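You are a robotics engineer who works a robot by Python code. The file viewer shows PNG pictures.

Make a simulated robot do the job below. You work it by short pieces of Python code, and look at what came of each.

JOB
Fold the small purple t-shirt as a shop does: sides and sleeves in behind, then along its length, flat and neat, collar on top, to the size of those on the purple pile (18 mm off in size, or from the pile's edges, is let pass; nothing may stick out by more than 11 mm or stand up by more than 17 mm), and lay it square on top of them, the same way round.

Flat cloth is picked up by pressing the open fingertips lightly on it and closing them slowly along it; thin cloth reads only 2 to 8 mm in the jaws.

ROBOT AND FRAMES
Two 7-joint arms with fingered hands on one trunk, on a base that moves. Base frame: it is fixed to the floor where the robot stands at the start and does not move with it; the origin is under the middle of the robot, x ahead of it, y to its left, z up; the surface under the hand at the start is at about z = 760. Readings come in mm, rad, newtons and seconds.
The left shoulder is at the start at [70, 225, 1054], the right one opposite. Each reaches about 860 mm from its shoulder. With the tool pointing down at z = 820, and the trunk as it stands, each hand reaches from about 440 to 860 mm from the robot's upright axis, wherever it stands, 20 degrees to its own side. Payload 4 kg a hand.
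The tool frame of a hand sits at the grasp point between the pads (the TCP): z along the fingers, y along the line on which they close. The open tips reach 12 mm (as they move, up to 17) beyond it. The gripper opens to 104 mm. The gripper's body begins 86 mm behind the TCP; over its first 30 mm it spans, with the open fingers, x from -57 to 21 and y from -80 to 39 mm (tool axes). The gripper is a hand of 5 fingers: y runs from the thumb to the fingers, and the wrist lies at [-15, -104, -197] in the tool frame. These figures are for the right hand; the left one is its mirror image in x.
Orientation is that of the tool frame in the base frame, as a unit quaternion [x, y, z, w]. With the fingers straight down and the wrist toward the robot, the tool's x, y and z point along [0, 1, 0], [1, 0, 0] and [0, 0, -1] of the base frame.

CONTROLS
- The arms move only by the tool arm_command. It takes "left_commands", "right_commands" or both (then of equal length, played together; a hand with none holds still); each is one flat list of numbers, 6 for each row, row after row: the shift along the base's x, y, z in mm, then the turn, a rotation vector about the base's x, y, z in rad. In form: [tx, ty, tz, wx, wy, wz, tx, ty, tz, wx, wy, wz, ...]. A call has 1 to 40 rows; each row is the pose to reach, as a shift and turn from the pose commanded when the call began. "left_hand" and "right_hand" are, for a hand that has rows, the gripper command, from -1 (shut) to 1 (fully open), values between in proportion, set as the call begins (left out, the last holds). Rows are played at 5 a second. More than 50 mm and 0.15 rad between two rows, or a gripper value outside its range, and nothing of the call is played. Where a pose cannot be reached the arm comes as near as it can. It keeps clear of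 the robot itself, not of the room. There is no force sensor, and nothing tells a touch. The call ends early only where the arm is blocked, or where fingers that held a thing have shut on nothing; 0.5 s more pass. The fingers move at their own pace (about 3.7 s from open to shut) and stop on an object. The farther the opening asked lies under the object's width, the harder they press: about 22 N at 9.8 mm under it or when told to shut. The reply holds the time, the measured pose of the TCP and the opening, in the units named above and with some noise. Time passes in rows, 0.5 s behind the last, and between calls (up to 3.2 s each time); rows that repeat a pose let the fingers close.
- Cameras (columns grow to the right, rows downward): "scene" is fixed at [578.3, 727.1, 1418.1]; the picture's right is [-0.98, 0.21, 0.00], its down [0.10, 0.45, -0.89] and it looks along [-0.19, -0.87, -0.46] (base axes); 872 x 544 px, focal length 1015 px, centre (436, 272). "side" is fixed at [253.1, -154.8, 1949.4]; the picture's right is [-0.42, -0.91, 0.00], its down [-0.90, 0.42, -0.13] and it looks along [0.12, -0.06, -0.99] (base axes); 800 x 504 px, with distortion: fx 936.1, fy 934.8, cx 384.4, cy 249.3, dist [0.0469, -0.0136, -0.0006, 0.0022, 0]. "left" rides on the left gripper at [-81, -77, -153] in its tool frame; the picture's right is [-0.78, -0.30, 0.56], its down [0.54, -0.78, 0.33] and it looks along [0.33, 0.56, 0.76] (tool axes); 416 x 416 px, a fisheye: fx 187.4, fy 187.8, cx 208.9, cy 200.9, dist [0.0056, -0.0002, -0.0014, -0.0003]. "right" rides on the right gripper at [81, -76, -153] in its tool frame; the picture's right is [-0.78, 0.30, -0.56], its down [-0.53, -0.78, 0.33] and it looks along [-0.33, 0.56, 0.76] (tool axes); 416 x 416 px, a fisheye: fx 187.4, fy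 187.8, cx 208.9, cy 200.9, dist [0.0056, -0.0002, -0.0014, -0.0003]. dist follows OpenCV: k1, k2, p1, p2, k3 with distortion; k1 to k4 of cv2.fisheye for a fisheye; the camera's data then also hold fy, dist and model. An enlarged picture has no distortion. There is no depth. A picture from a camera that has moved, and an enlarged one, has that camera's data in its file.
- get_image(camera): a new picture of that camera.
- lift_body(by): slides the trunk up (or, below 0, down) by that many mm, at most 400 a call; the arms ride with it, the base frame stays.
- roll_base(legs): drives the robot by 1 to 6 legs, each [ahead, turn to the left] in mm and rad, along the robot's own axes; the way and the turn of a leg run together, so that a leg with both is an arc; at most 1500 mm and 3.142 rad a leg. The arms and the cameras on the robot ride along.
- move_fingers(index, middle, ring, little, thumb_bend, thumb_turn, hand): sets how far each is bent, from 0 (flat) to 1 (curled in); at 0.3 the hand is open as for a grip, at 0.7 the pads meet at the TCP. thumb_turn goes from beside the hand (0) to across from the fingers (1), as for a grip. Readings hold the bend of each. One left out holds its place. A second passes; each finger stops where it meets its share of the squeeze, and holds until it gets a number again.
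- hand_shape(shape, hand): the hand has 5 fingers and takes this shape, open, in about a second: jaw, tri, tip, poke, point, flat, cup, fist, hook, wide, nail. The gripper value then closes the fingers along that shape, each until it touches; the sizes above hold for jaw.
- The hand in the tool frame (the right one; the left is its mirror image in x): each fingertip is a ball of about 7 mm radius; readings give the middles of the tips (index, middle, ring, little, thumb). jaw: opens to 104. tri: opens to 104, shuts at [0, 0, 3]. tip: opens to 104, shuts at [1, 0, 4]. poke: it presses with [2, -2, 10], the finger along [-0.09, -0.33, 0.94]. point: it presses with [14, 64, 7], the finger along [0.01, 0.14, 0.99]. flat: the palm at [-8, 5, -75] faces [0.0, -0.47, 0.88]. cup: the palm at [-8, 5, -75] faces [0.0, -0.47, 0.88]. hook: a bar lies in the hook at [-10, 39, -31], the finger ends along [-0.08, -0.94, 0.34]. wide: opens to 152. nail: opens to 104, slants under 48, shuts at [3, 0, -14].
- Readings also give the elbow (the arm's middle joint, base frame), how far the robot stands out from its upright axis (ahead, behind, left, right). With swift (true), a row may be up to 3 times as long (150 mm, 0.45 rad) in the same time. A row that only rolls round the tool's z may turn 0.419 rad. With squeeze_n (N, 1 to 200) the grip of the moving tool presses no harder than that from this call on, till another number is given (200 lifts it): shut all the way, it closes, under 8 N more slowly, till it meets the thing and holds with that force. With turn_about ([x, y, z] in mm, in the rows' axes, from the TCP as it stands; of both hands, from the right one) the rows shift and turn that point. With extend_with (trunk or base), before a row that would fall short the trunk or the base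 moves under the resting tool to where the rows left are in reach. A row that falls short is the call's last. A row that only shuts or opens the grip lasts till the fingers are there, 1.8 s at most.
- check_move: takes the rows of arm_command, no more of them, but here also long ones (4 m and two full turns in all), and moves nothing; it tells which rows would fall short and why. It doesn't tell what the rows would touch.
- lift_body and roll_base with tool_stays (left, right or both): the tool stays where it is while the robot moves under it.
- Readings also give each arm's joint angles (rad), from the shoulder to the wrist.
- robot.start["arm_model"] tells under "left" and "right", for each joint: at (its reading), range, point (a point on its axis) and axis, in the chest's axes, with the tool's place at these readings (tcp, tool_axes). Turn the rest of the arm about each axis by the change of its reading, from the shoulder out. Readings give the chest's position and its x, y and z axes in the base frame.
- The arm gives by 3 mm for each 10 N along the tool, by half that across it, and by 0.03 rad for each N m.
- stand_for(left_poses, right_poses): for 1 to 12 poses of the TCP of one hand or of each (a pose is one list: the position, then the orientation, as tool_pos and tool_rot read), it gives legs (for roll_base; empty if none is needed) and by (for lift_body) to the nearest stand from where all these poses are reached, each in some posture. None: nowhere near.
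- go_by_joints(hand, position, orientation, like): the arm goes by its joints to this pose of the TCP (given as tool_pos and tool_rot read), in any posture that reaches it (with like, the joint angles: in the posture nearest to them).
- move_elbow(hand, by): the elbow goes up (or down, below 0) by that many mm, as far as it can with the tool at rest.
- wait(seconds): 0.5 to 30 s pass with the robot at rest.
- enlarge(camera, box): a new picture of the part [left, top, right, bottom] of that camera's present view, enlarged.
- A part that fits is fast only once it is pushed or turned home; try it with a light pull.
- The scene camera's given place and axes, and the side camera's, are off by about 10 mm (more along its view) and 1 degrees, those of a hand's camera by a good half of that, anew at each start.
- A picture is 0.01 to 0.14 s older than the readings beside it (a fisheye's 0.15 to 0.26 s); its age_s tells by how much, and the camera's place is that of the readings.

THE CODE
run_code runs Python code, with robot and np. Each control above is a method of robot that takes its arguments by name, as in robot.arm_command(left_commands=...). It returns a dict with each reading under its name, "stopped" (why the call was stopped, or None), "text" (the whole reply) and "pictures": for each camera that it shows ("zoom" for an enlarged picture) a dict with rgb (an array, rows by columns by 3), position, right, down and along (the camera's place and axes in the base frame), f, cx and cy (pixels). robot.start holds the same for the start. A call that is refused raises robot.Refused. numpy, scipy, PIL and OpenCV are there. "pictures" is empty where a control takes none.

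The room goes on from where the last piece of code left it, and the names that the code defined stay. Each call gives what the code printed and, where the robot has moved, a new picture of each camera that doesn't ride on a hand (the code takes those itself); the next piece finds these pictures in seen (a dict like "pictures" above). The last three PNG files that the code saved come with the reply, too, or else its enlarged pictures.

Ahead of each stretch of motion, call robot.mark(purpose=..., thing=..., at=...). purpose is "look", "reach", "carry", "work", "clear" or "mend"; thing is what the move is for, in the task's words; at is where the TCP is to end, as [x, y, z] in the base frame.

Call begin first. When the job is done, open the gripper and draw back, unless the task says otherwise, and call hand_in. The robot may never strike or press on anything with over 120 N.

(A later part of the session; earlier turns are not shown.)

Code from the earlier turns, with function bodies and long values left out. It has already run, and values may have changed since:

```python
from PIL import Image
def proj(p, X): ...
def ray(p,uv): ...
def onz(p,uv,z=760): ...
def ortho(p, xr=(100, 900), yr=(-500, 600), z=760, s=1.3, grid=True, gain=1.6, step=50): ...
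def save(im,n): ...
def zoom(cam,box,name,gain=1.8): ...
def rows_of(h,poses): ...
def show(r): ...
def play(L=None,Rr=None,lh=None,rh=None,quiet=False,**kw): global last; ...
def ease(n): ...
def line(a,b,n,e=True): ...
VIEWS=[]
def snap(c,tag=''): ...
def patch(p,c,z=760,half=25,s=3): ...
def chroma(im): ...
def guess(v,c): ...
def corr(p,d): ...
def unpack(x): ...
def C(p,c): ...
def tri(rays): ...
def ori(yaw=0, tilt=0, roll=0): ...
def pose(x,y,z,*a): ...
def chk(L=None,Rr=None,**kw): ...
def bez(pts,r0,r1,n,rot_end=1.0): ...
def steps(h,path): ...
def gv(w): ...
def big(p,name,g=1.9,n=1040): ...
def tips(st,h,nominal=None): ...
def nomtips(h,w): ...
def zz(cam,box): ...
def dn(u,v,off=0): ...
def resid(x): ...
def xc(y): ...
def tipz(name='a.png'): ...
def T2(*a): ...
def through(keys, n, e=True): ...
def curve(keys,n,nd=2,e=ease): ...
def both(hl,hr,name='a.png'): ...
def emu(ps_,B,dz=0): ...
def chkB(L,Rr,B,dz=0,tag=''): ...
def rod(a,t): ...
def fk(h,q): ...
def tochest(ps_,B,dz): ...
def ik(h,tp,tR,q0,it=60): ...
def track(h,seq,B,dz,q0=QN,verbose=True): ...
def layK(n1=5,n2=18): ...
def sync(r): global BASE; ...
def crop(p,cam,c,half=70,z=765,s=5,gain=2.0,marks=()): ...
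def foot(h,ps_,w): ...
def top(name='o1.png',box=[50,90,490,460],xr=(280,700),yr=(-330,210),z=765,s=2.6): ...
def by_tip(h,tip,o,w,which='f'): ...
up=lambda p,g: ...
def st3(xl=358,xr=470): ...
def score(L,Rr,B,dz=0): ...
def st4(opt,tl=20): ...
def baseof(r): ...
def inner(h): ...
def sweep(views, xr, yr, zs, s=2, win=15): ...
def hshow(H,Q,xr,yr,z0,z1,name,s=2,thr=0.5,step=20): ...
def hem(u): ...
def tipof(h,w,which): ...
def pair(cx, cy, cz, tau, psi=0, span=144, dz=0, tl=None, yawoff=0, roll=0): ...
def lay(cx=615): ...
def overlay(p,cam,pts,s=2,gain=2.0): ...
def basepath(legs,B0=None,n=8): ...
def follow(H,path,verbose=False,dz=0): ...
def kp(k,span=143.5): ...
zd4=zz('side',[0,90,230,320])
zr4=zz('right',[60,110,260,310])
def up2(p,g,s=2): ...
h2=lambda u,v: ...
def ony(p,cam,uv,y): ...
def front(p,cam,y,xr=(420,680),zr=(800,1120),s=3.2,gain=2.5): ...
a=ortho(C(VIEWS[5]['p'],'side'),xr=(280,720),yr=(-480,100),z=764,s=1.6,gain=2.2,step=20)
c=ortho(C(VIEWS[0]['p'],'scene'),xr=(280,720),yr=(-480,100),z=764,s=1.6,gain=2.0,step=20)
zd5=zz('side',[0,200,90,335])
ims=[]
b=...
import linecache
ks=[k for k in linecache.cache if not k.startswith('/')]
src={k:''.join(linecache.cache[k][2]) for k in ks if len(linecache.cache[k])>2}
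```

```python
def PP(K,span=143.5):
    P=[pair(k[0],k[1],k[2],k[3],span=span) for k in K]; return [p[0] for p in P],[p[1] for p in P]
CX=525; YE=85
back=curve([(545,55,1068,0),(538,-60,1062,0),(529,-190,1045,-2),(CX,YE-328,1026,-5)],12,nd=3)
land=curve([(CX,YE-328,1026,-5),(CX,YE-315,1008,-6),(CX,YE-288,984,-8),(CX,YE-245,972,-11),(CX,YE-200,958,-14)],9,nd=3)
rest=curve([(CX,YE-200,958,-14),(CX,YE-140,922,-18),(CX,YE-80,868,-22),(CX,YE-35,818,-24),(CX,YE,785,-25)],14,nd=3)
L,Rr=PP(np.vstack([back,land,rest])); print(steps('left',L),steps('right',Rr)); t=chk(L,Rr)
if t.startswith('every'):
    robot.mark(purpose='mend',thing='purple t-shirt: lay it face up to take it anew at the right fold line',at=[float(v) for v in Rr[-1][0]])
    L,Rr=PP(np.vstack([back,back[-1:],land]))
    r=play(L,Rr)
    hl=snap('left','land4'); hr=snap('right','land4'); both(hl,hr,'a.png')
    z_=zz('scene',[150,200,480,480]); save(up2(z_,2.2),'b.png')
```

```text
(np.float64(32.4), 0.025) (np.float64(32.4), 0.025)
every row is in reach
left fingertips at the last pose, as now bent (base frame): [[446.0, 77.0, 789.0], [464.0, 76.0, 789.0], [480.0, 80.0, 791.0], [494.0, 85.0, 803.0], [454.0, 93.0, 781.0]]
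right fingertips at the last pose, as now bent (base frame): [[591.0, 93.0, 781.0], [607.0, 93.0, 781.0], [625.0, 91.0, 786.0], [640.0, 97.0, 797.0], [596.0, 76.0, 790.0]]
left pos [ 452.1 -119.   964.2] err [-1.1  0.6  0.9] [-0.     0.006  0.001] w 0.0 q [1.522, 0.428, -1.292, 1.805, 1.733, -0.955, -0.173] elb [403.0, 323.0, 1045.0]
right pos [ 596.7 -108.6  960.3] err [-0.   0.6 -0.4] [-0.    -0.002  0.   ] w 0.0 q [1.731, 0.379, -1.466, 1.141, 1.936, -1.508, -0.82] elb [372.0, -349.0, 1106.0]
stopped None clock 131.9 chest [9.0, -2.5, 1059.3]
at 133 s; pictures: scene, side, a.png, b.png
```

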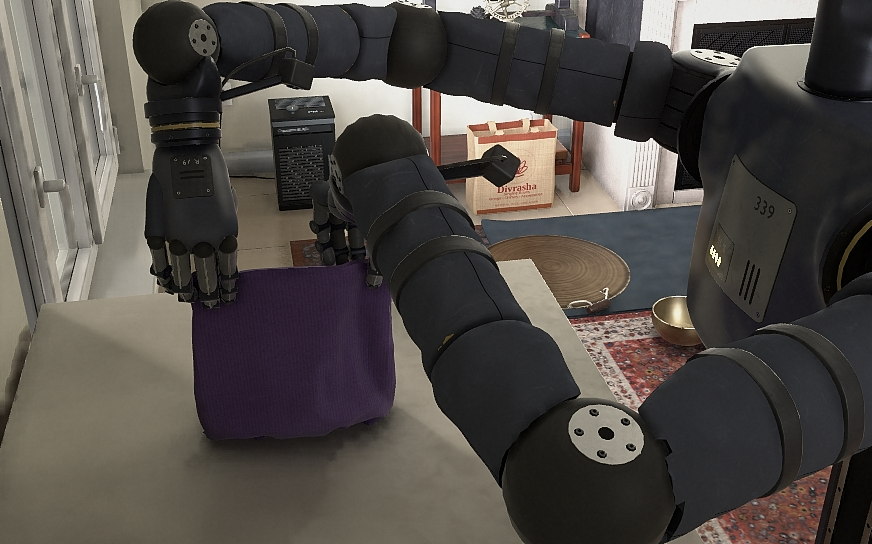

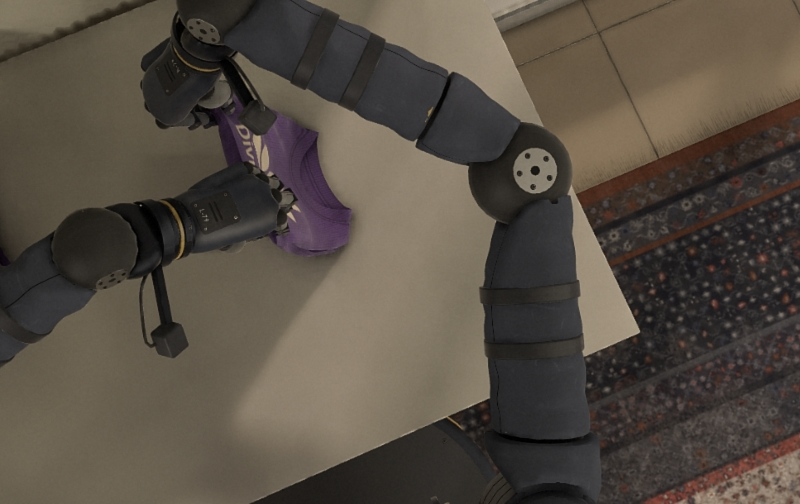

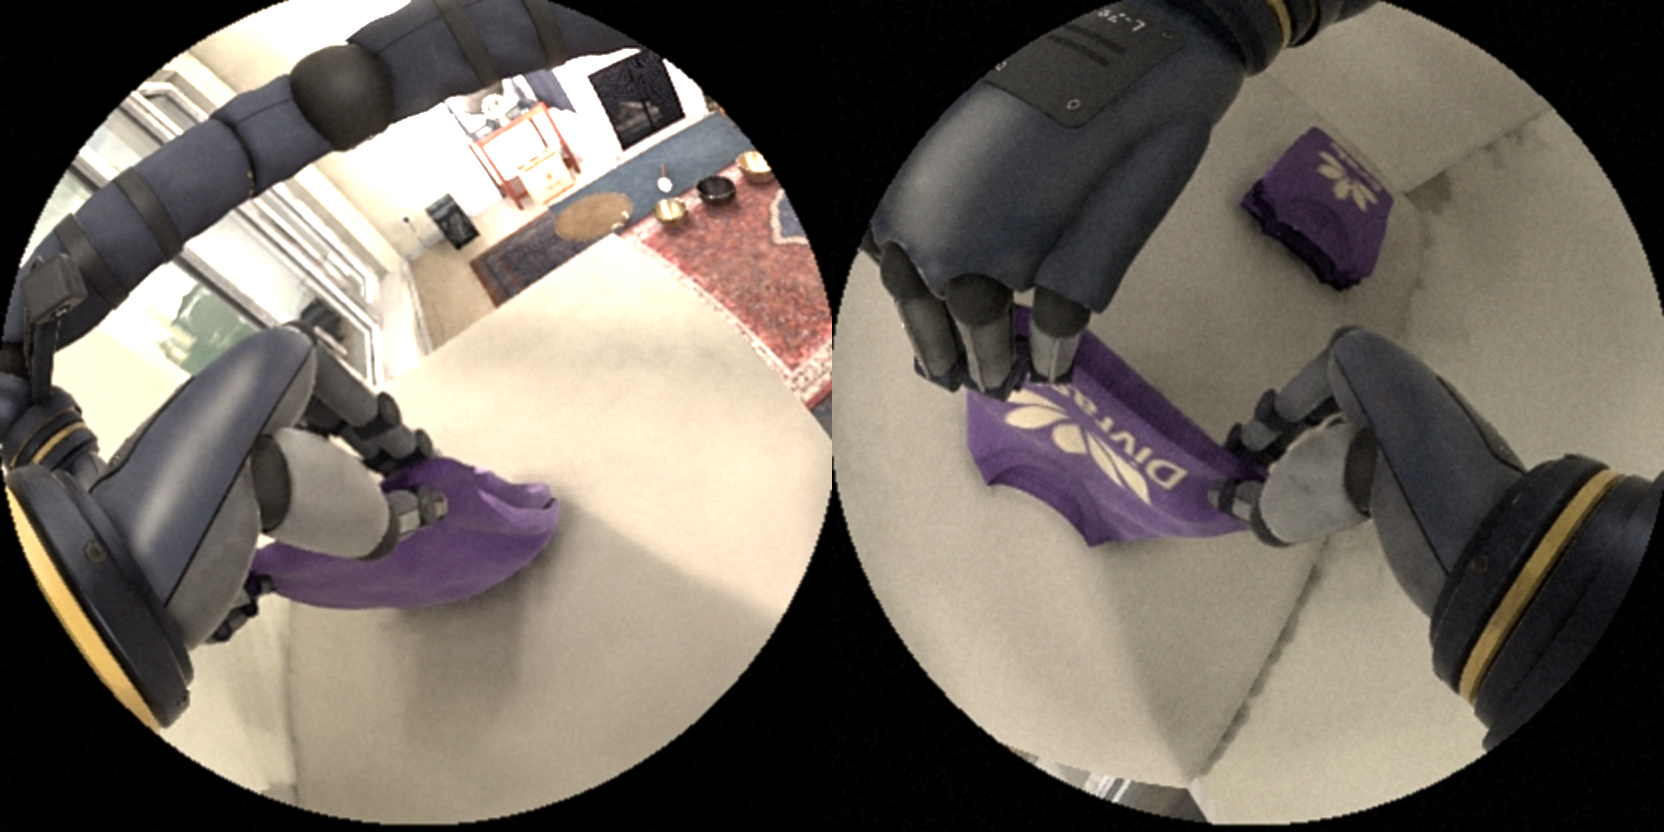

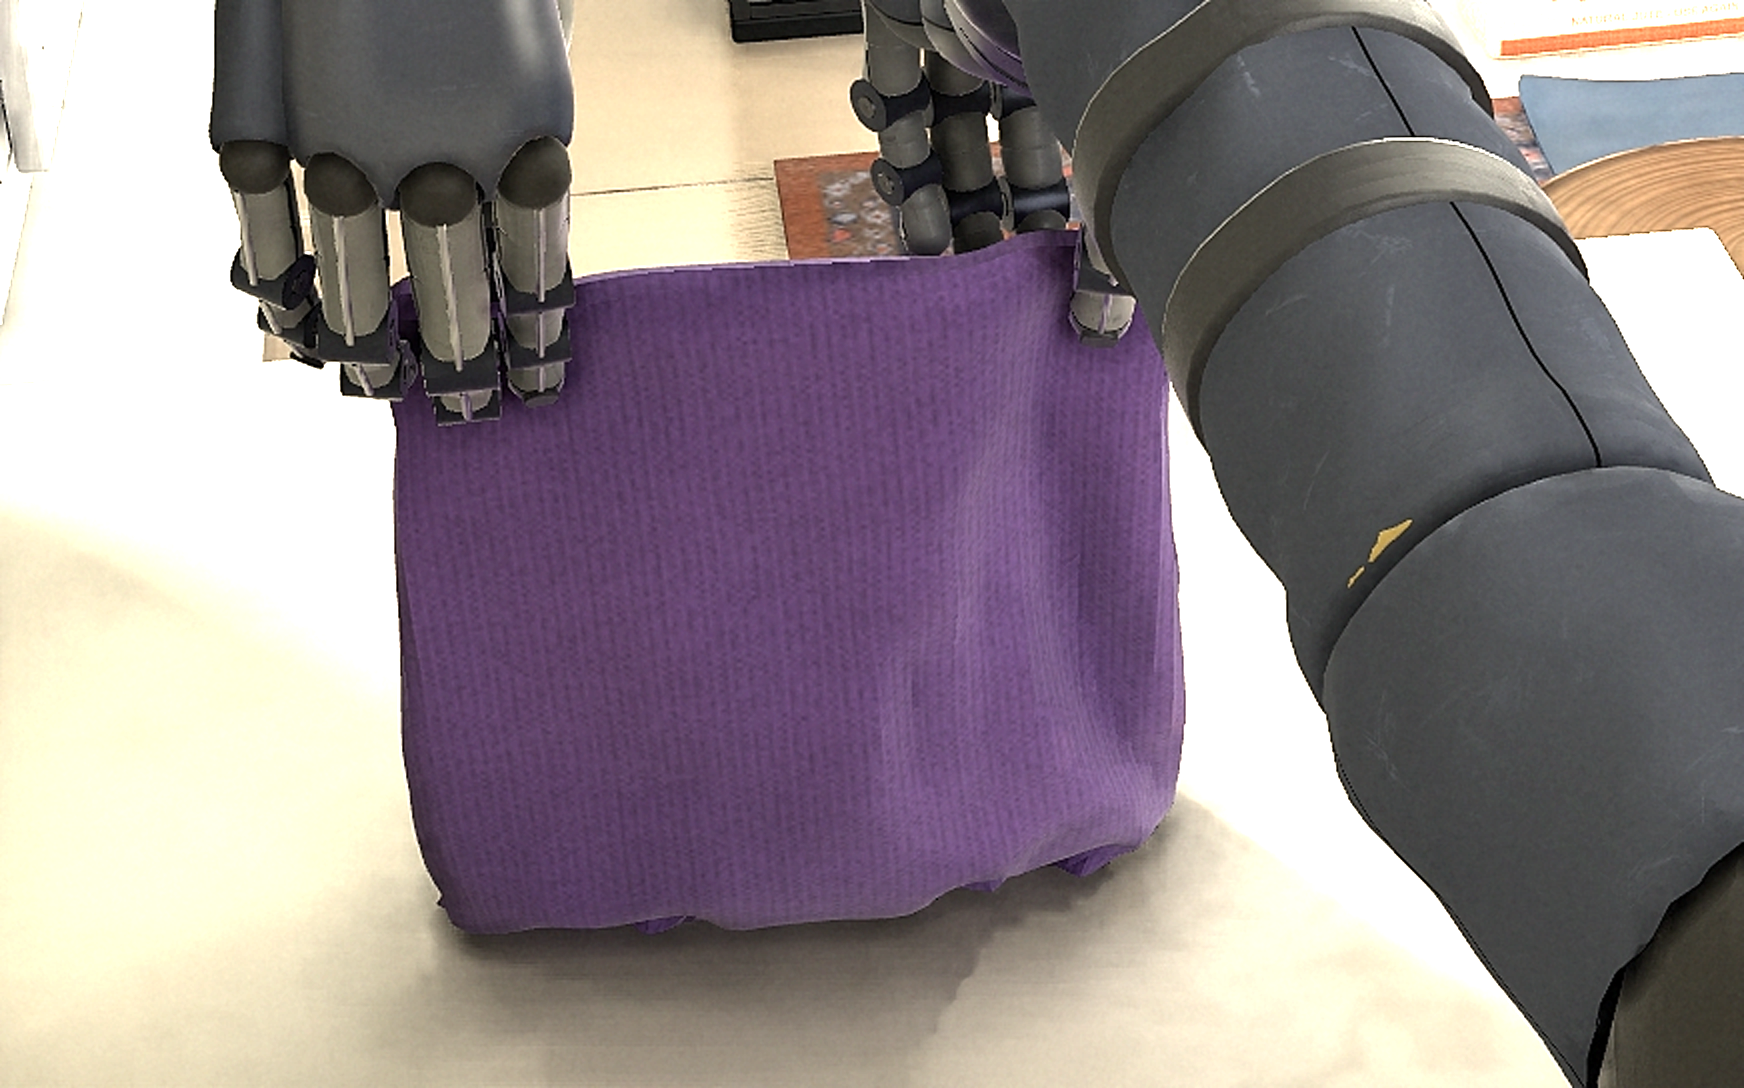

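```python
zA=top('o1.png',box=[170,60,430,300],xr=(380,680),yr=(-260,0),z=766,s=3)
L,Rr=PP(rest); r=play(L,Rr)
hl=snap('left','lay4'); hr=snap('right','lay4'); both(hl,hr,'a.png')
zB=top('o2.png',box=[40,110,380,380],xr=(380,680),yr=(-220,140),z=778,s=3)
save(np.hstack([np.array(Image.open('o1.png')),np.array(Image.open('o2.png'))]),'c.png')
z_=zz('scene',[150,370,450,544]); save(up2(z_,2.2),'b.png')
import os; os.remove('o1.png'); os.remove('o2.png')
```

```text
left pos [451.6  81.6 791.4] err [-1.6  0.1  0.4] [-0.003  0.002  0.002] w 0.0 q [0.866, 1.023, -1.114, 1.915, 2.105, -0.808, -1.108] elb [251.0, 483.0, 940.0]
right pos [596.6  91.1 786.4] err [-0.1 -0.1 -0.1] [ 0.001 -0.003  0.005] w 0.0 q [1.503, -0.307, -1.655, 0.539, 1.74, -1.332, -0.801] elb [381.0, -127.0, 1032.0]
stopped None clock 141.0 chest [9.0, -2.5, 1059.2]
at 141 s; pictures: scene, side, a.png, c.png, b.png
```

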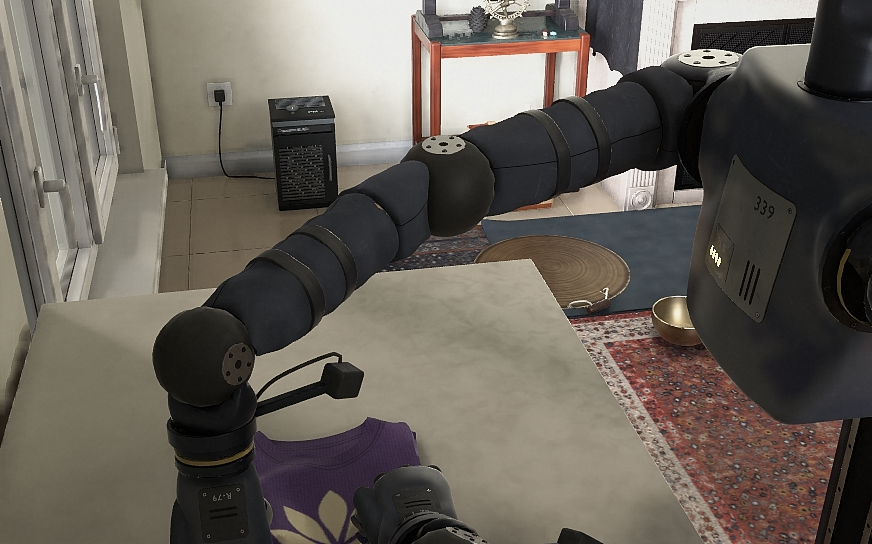

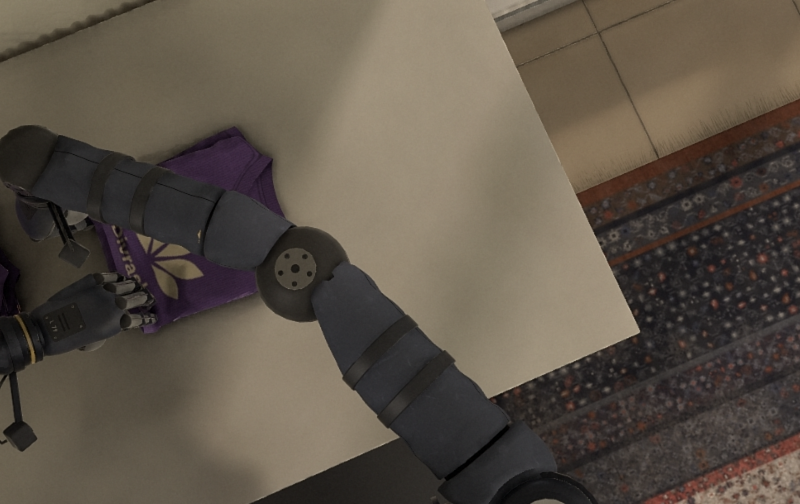

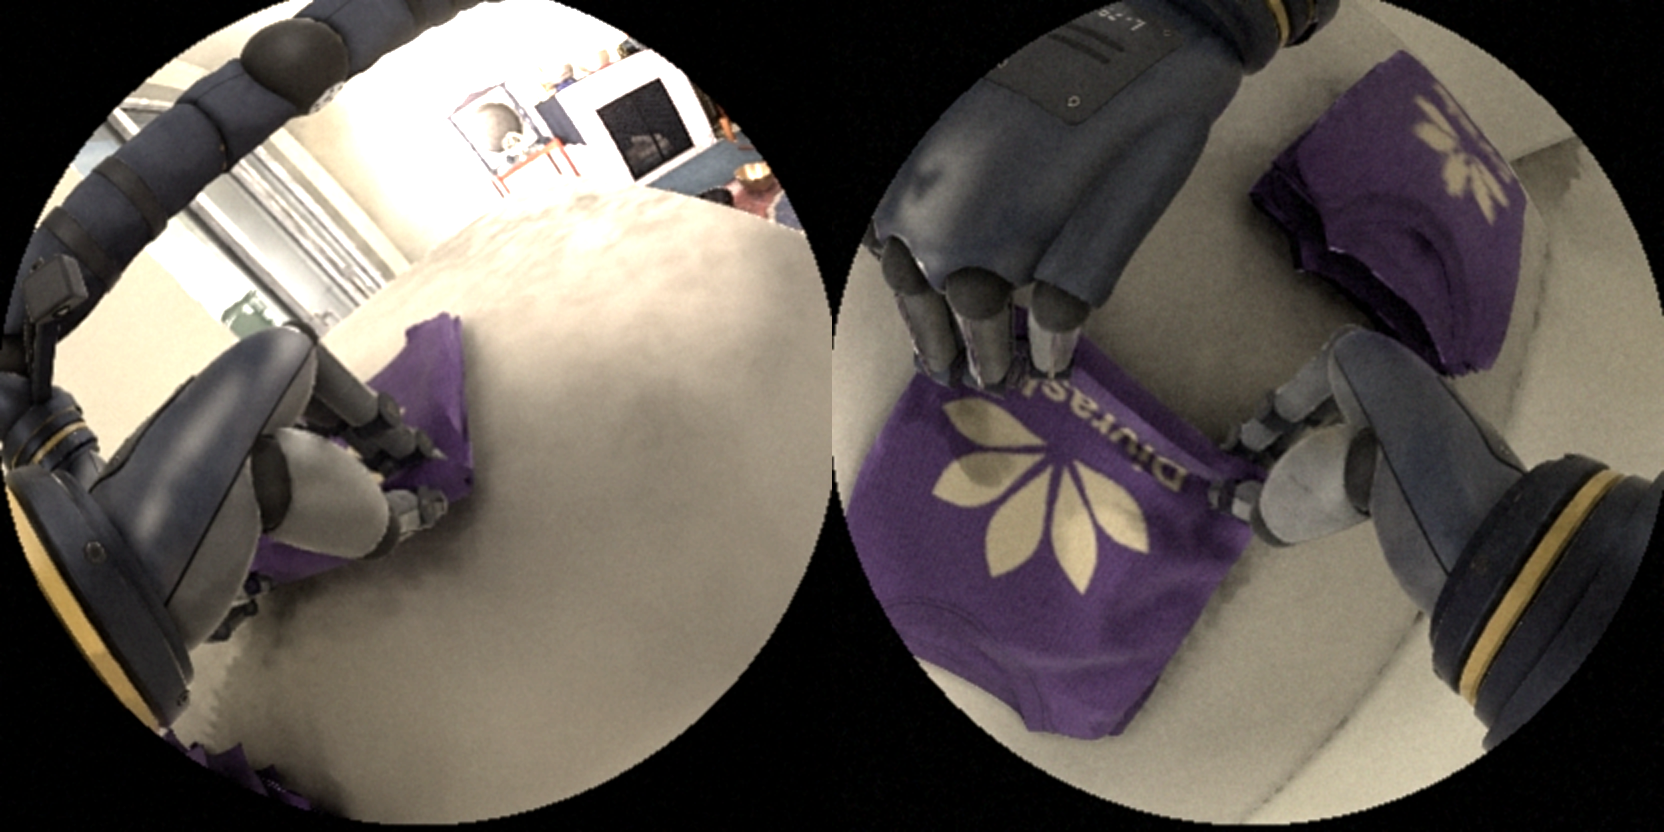

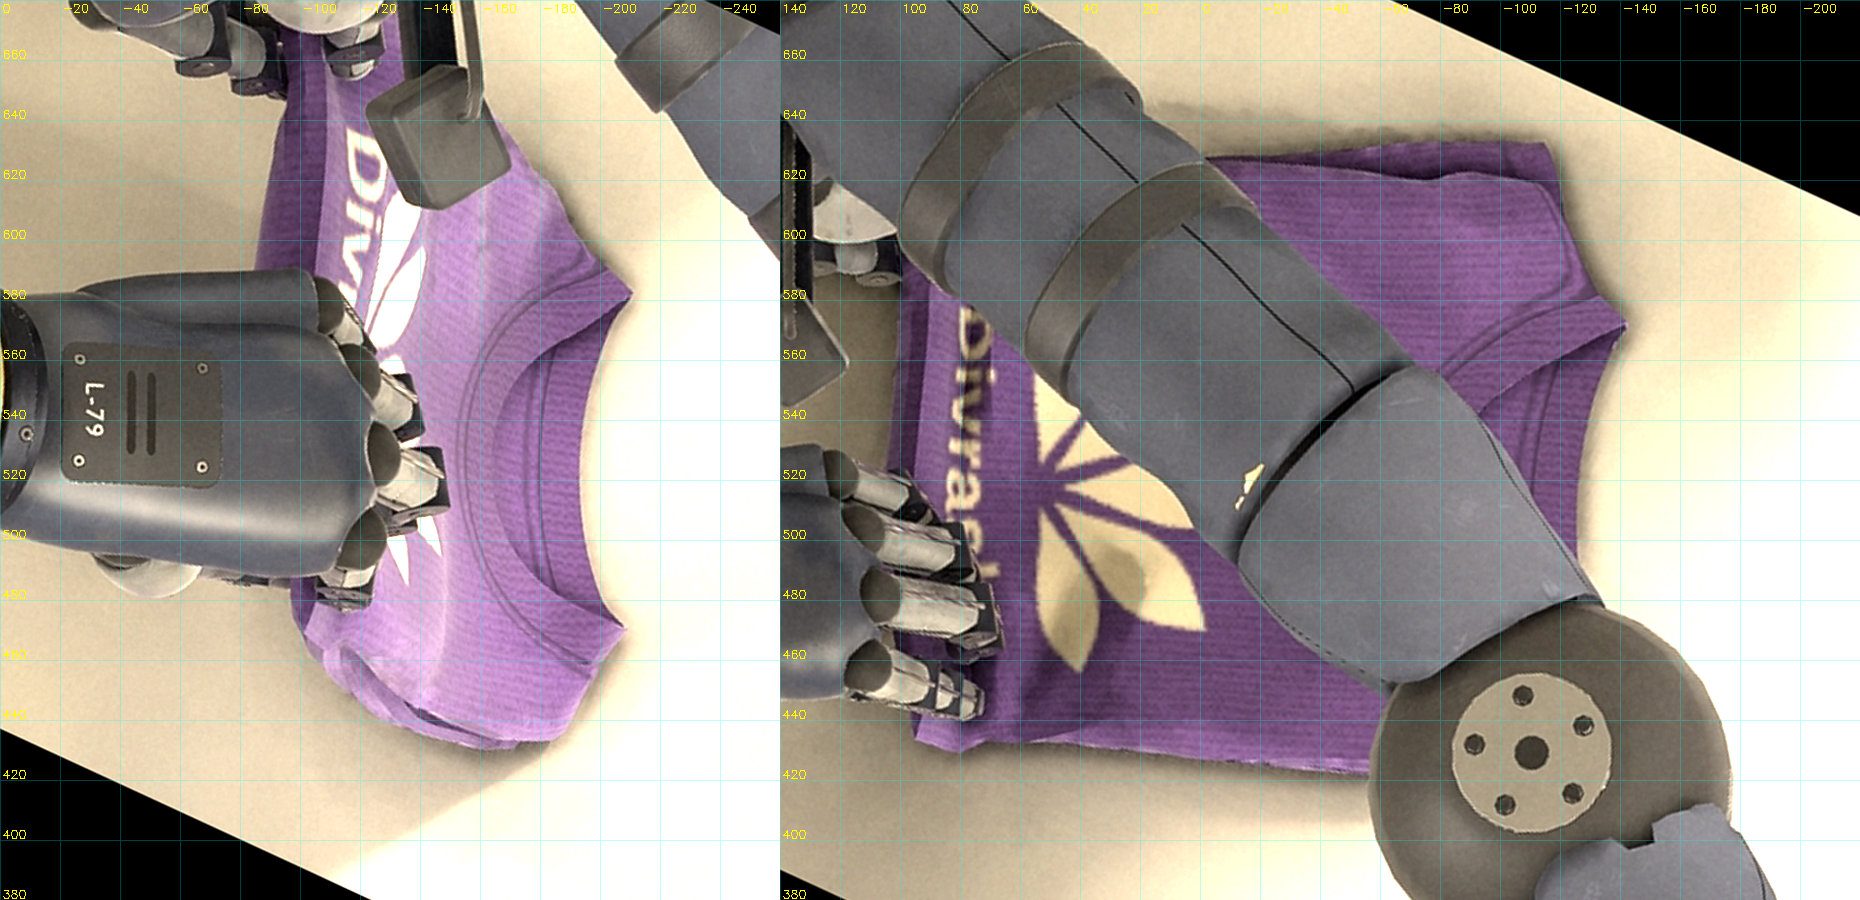

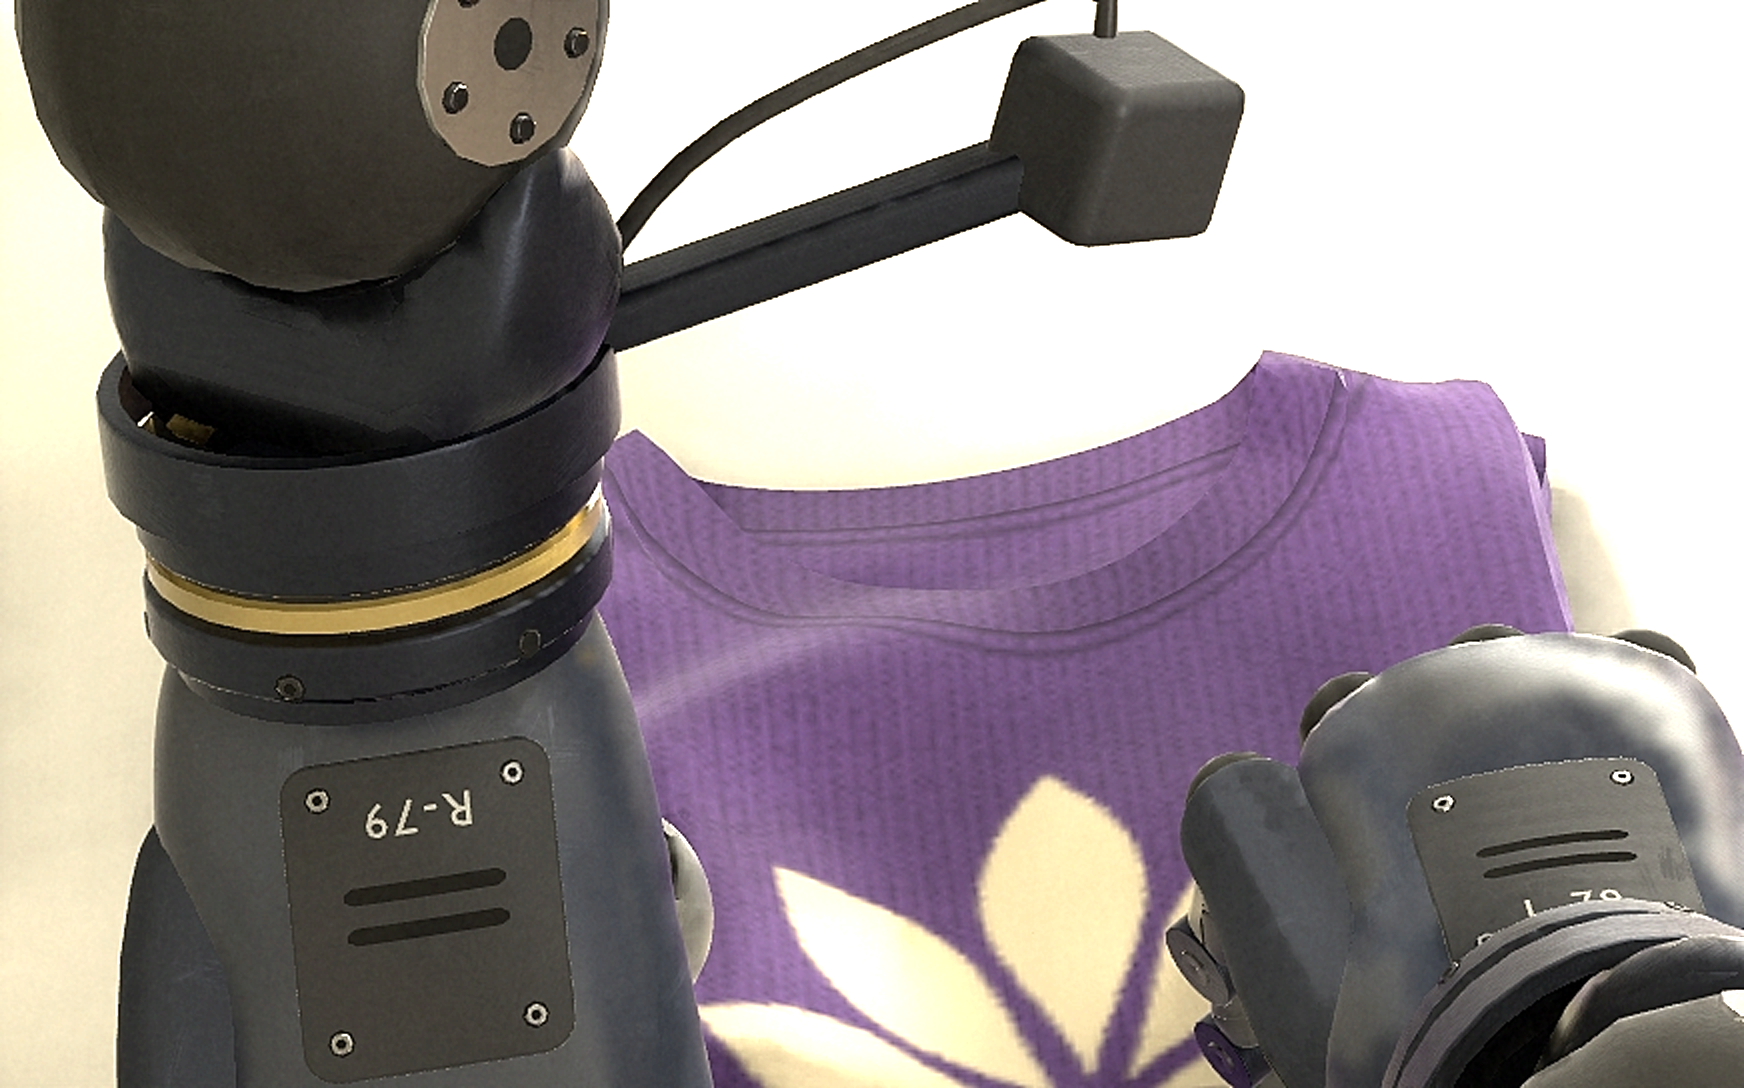

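```python
def release(w=26,dy=22,tau0=-25,tau1=-10,n=8,dz=-1):
    tl0=tipof('left',3,'f'); tr0=tipof('right',3,'t'); L=[];Rr=[]
    for i in range(1,n+1):
        u=np.clip((i-1.5)/(n-1.5),0,1); v=i/n; tau=tau0+(tau1-tau0)*v; wi=min(w,3+5.6*max(0,i-0.5))
        L.append(by_tip('left',tl0+[0,dy*u,dz*v],ori(-90,-tau),wi,'f')); Rr.append(by_tip('right',tr0+[0,dy*u,dz*v],ori(90,tau),wi,'t'))
    return L,Rr
L,Rr=release()
print([np.round(p[0],1) for p in (L[0],L[-1],Rr[0],Rr[-1])])
L+=bez([L[-1][0],L[-1][0]+[0,3,40],[440,125,850]],L[-1][1],ori(-90,9),5)
Rr+=bez([Rr[-1][0],Rr[-1][0]+[0,0,40],[600,115,850]],Rr[-1][1],ori(90,-9),5)
print(steps('left',L),steps('right',Rr)); t=chk(L,Rr)
if t.startswith('every'):
    robot.mark(purpose='clear',thing='purple t-shirt, length fold',at=[600,115,850])
    r=play(L,Rr,lh=gv(26),rh=gv(26))
    hl=snap('left','rel4'); hr=snap('right','rel4'); both(hl,hr,'a.png')
    zB=top('c.png',box=[40,110,380,380],xr=(380,680),yr=(-200,160),z=778,s=3.5)
    zS=zz('scene',[150,370,450,544]); save(up2(zS,2.2),'b.png')
```

```text
[array([453.2,  82.8, 790.7]), array([453.2, 114.6, 790.5]), array([596.8,  92.5, 786.1]), array([596.8, 124.5, 785.9])]
(np.float64(16.0), 0.033) (np.float64(16.6), 0.033)
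every row is in reach
left fingertips at the last pose, as now bent (base frame): [[433.0, 121.0, 847.0], [451.0, 120.0, 846.0], [467.0, 124.0, 850.0], [481.0, 125.0, 863.0], [441.0, 138.0, 844.0]]
right fingertips at the last pose, as now bent (base frame): [[594.0, 117.0, 846.0], [610.0, 118.0, 846.0], [628.0, 115.0, 849.0], [643.0, 118.0, 862.0], [599.0, 100.0, 849.0]]
left pos [438.5 125.7 850.6] err [-1.5  0.7  0.6] [-0.003  0.002  0.006] w 28.1 q [1.14, 1.108, -1.157, 2.049, 1.927, -1.038, -0.74] elb [256.0, 498.0, 994.0]
right pos [599.6 115.4 850.3] err [-0.4  0.4  0.3] [-0.001 -0.    -0.002] w 26.5 q [1.546, -0.159, -1.503, 0.733, 1.836, -1.243, -0.777] elb [393.0, -175.0, 1049.0]
stopped None clock 144.0 chest [8.8, -2.3, 1059.8]
at 144 s; pictures: scene, side, a.png, c.png, b.png
```

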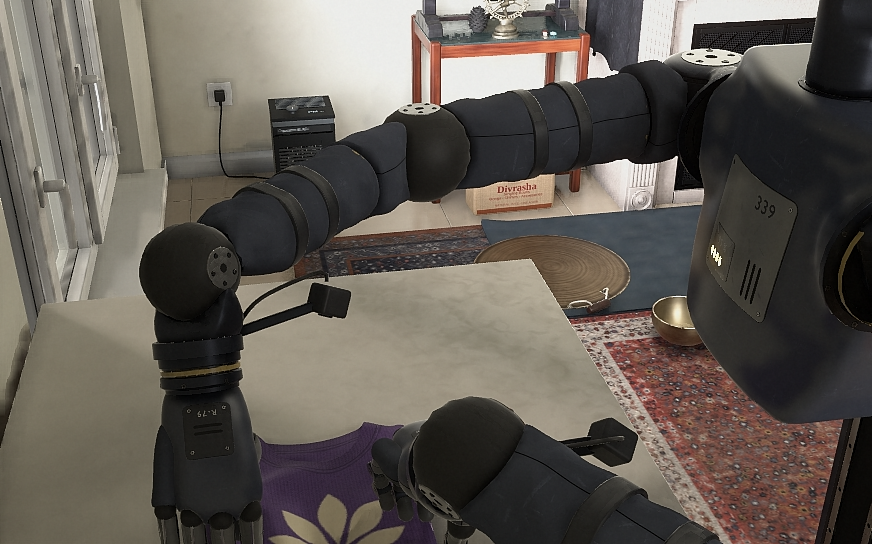

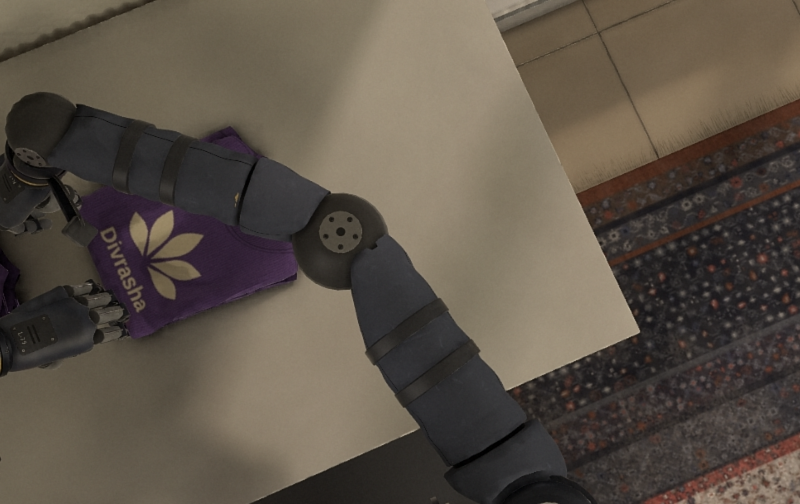

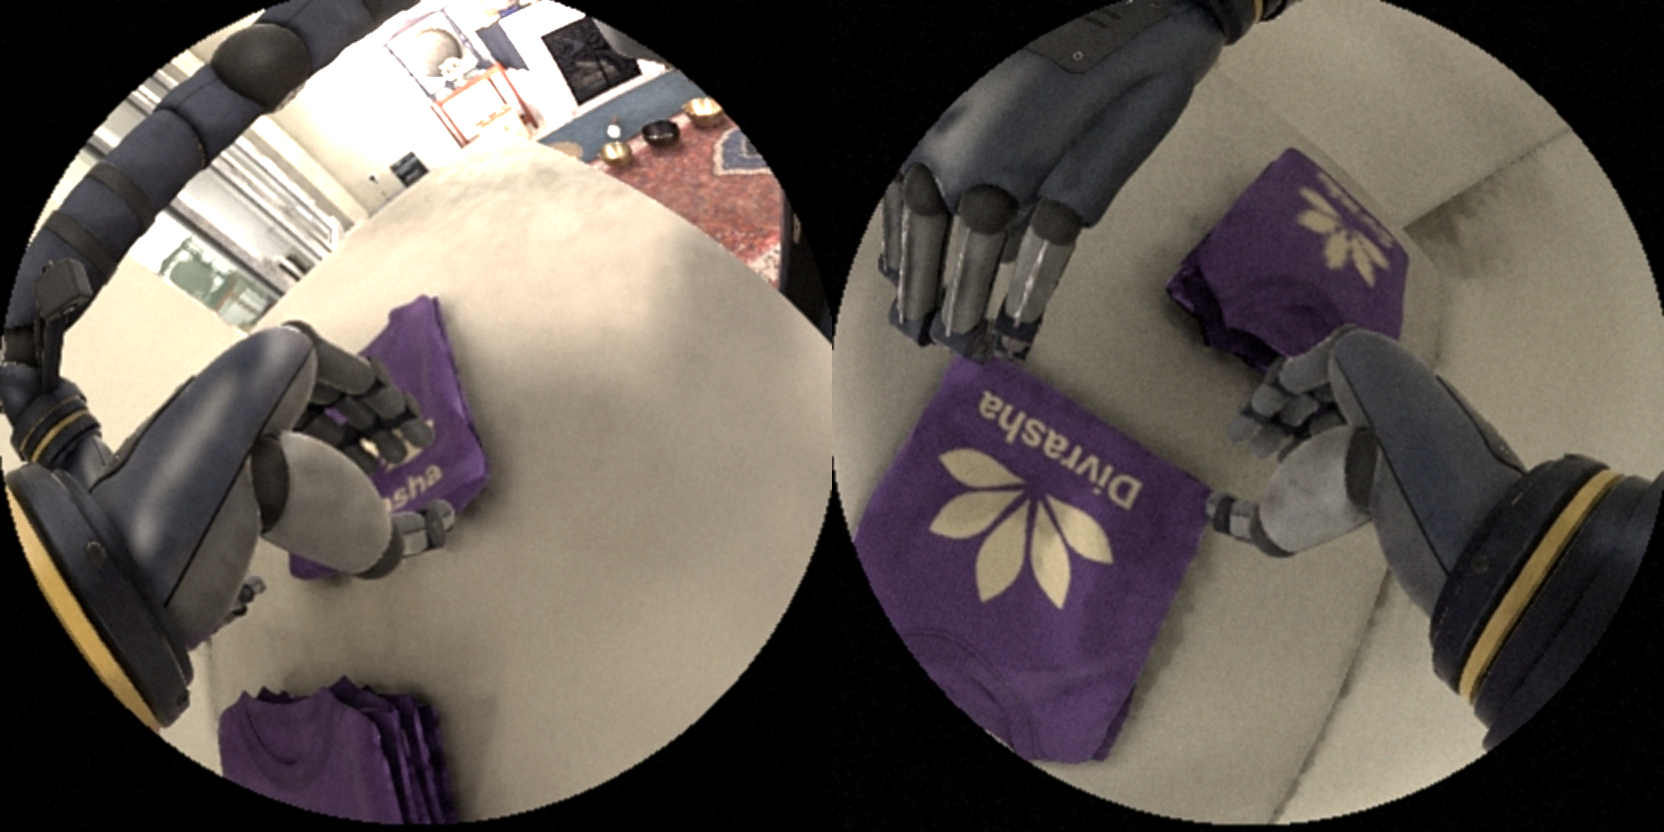

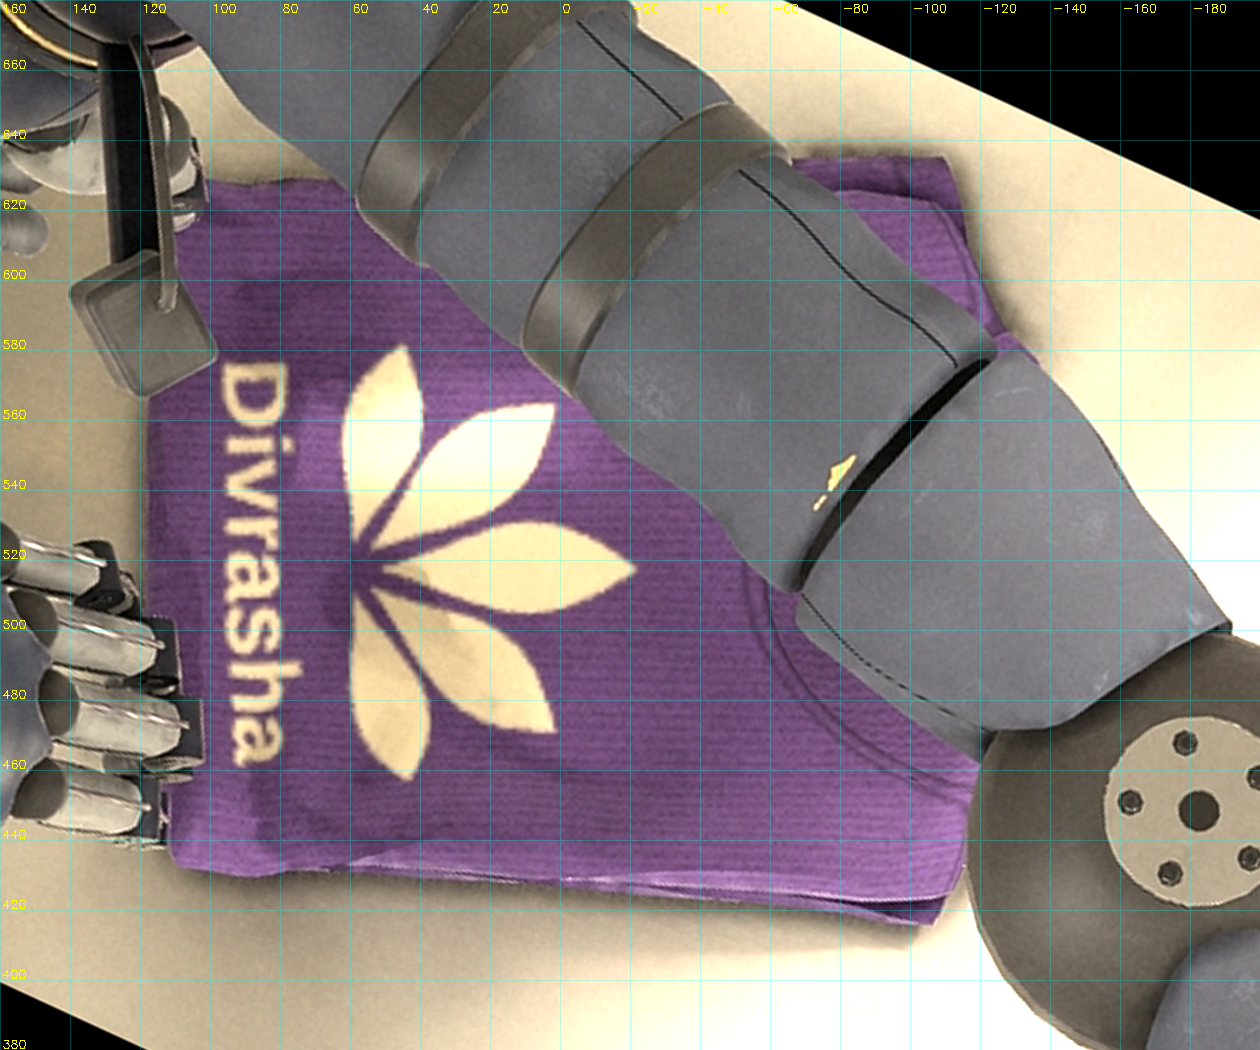

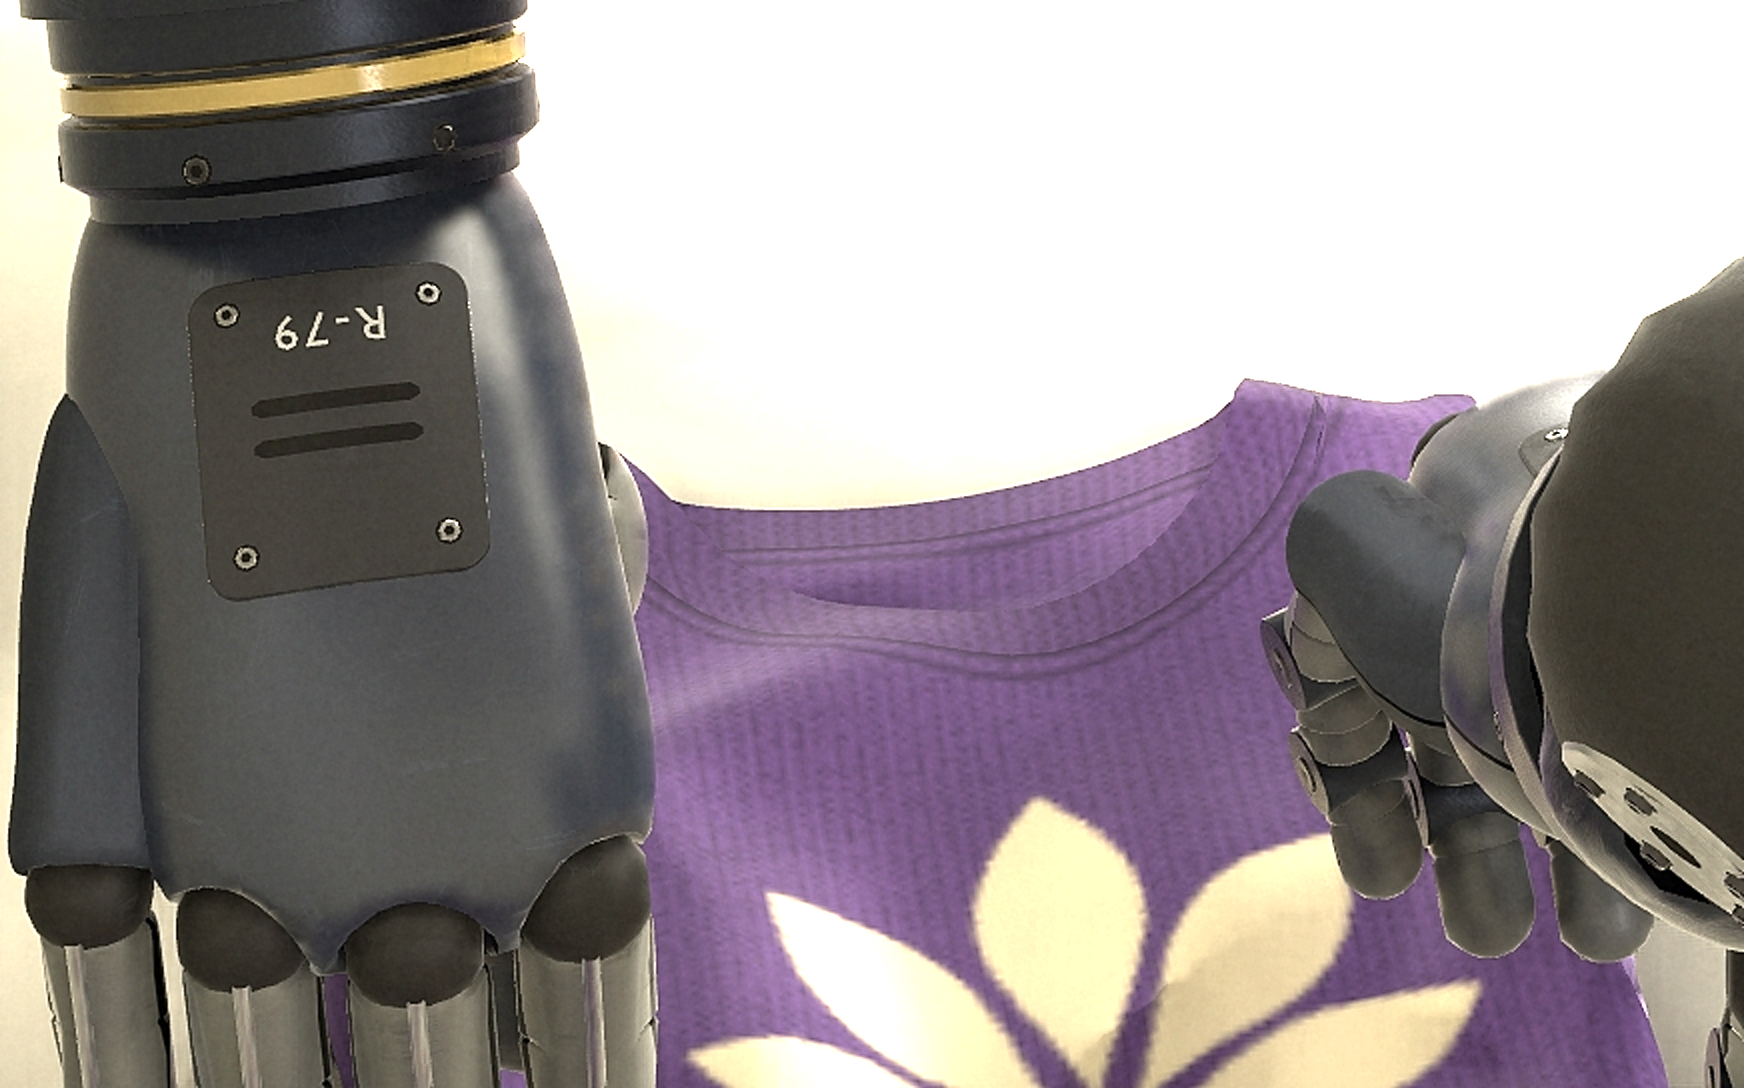

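```python
zR5=zz('right',[30,190,190,350]); zR6=zz('right',[70,290,180,390]); zL5=zz('left',[170,130,270,270])
save(np.hstack([up2(zR5,2.2),up2(zR6,2.2)]),'a.png')
save(up2(zL5,2.0,3),'b.png')
save(np.hstack([ortho(C(hr,'right'),xr=(390,670),yr=(-170,140),z=z_,s=3,gain=2.0,step=20) for z_ in (766,782)]),'c.png')
```

```text
at 144 s; pictures: a.png, b.png, c.png
```

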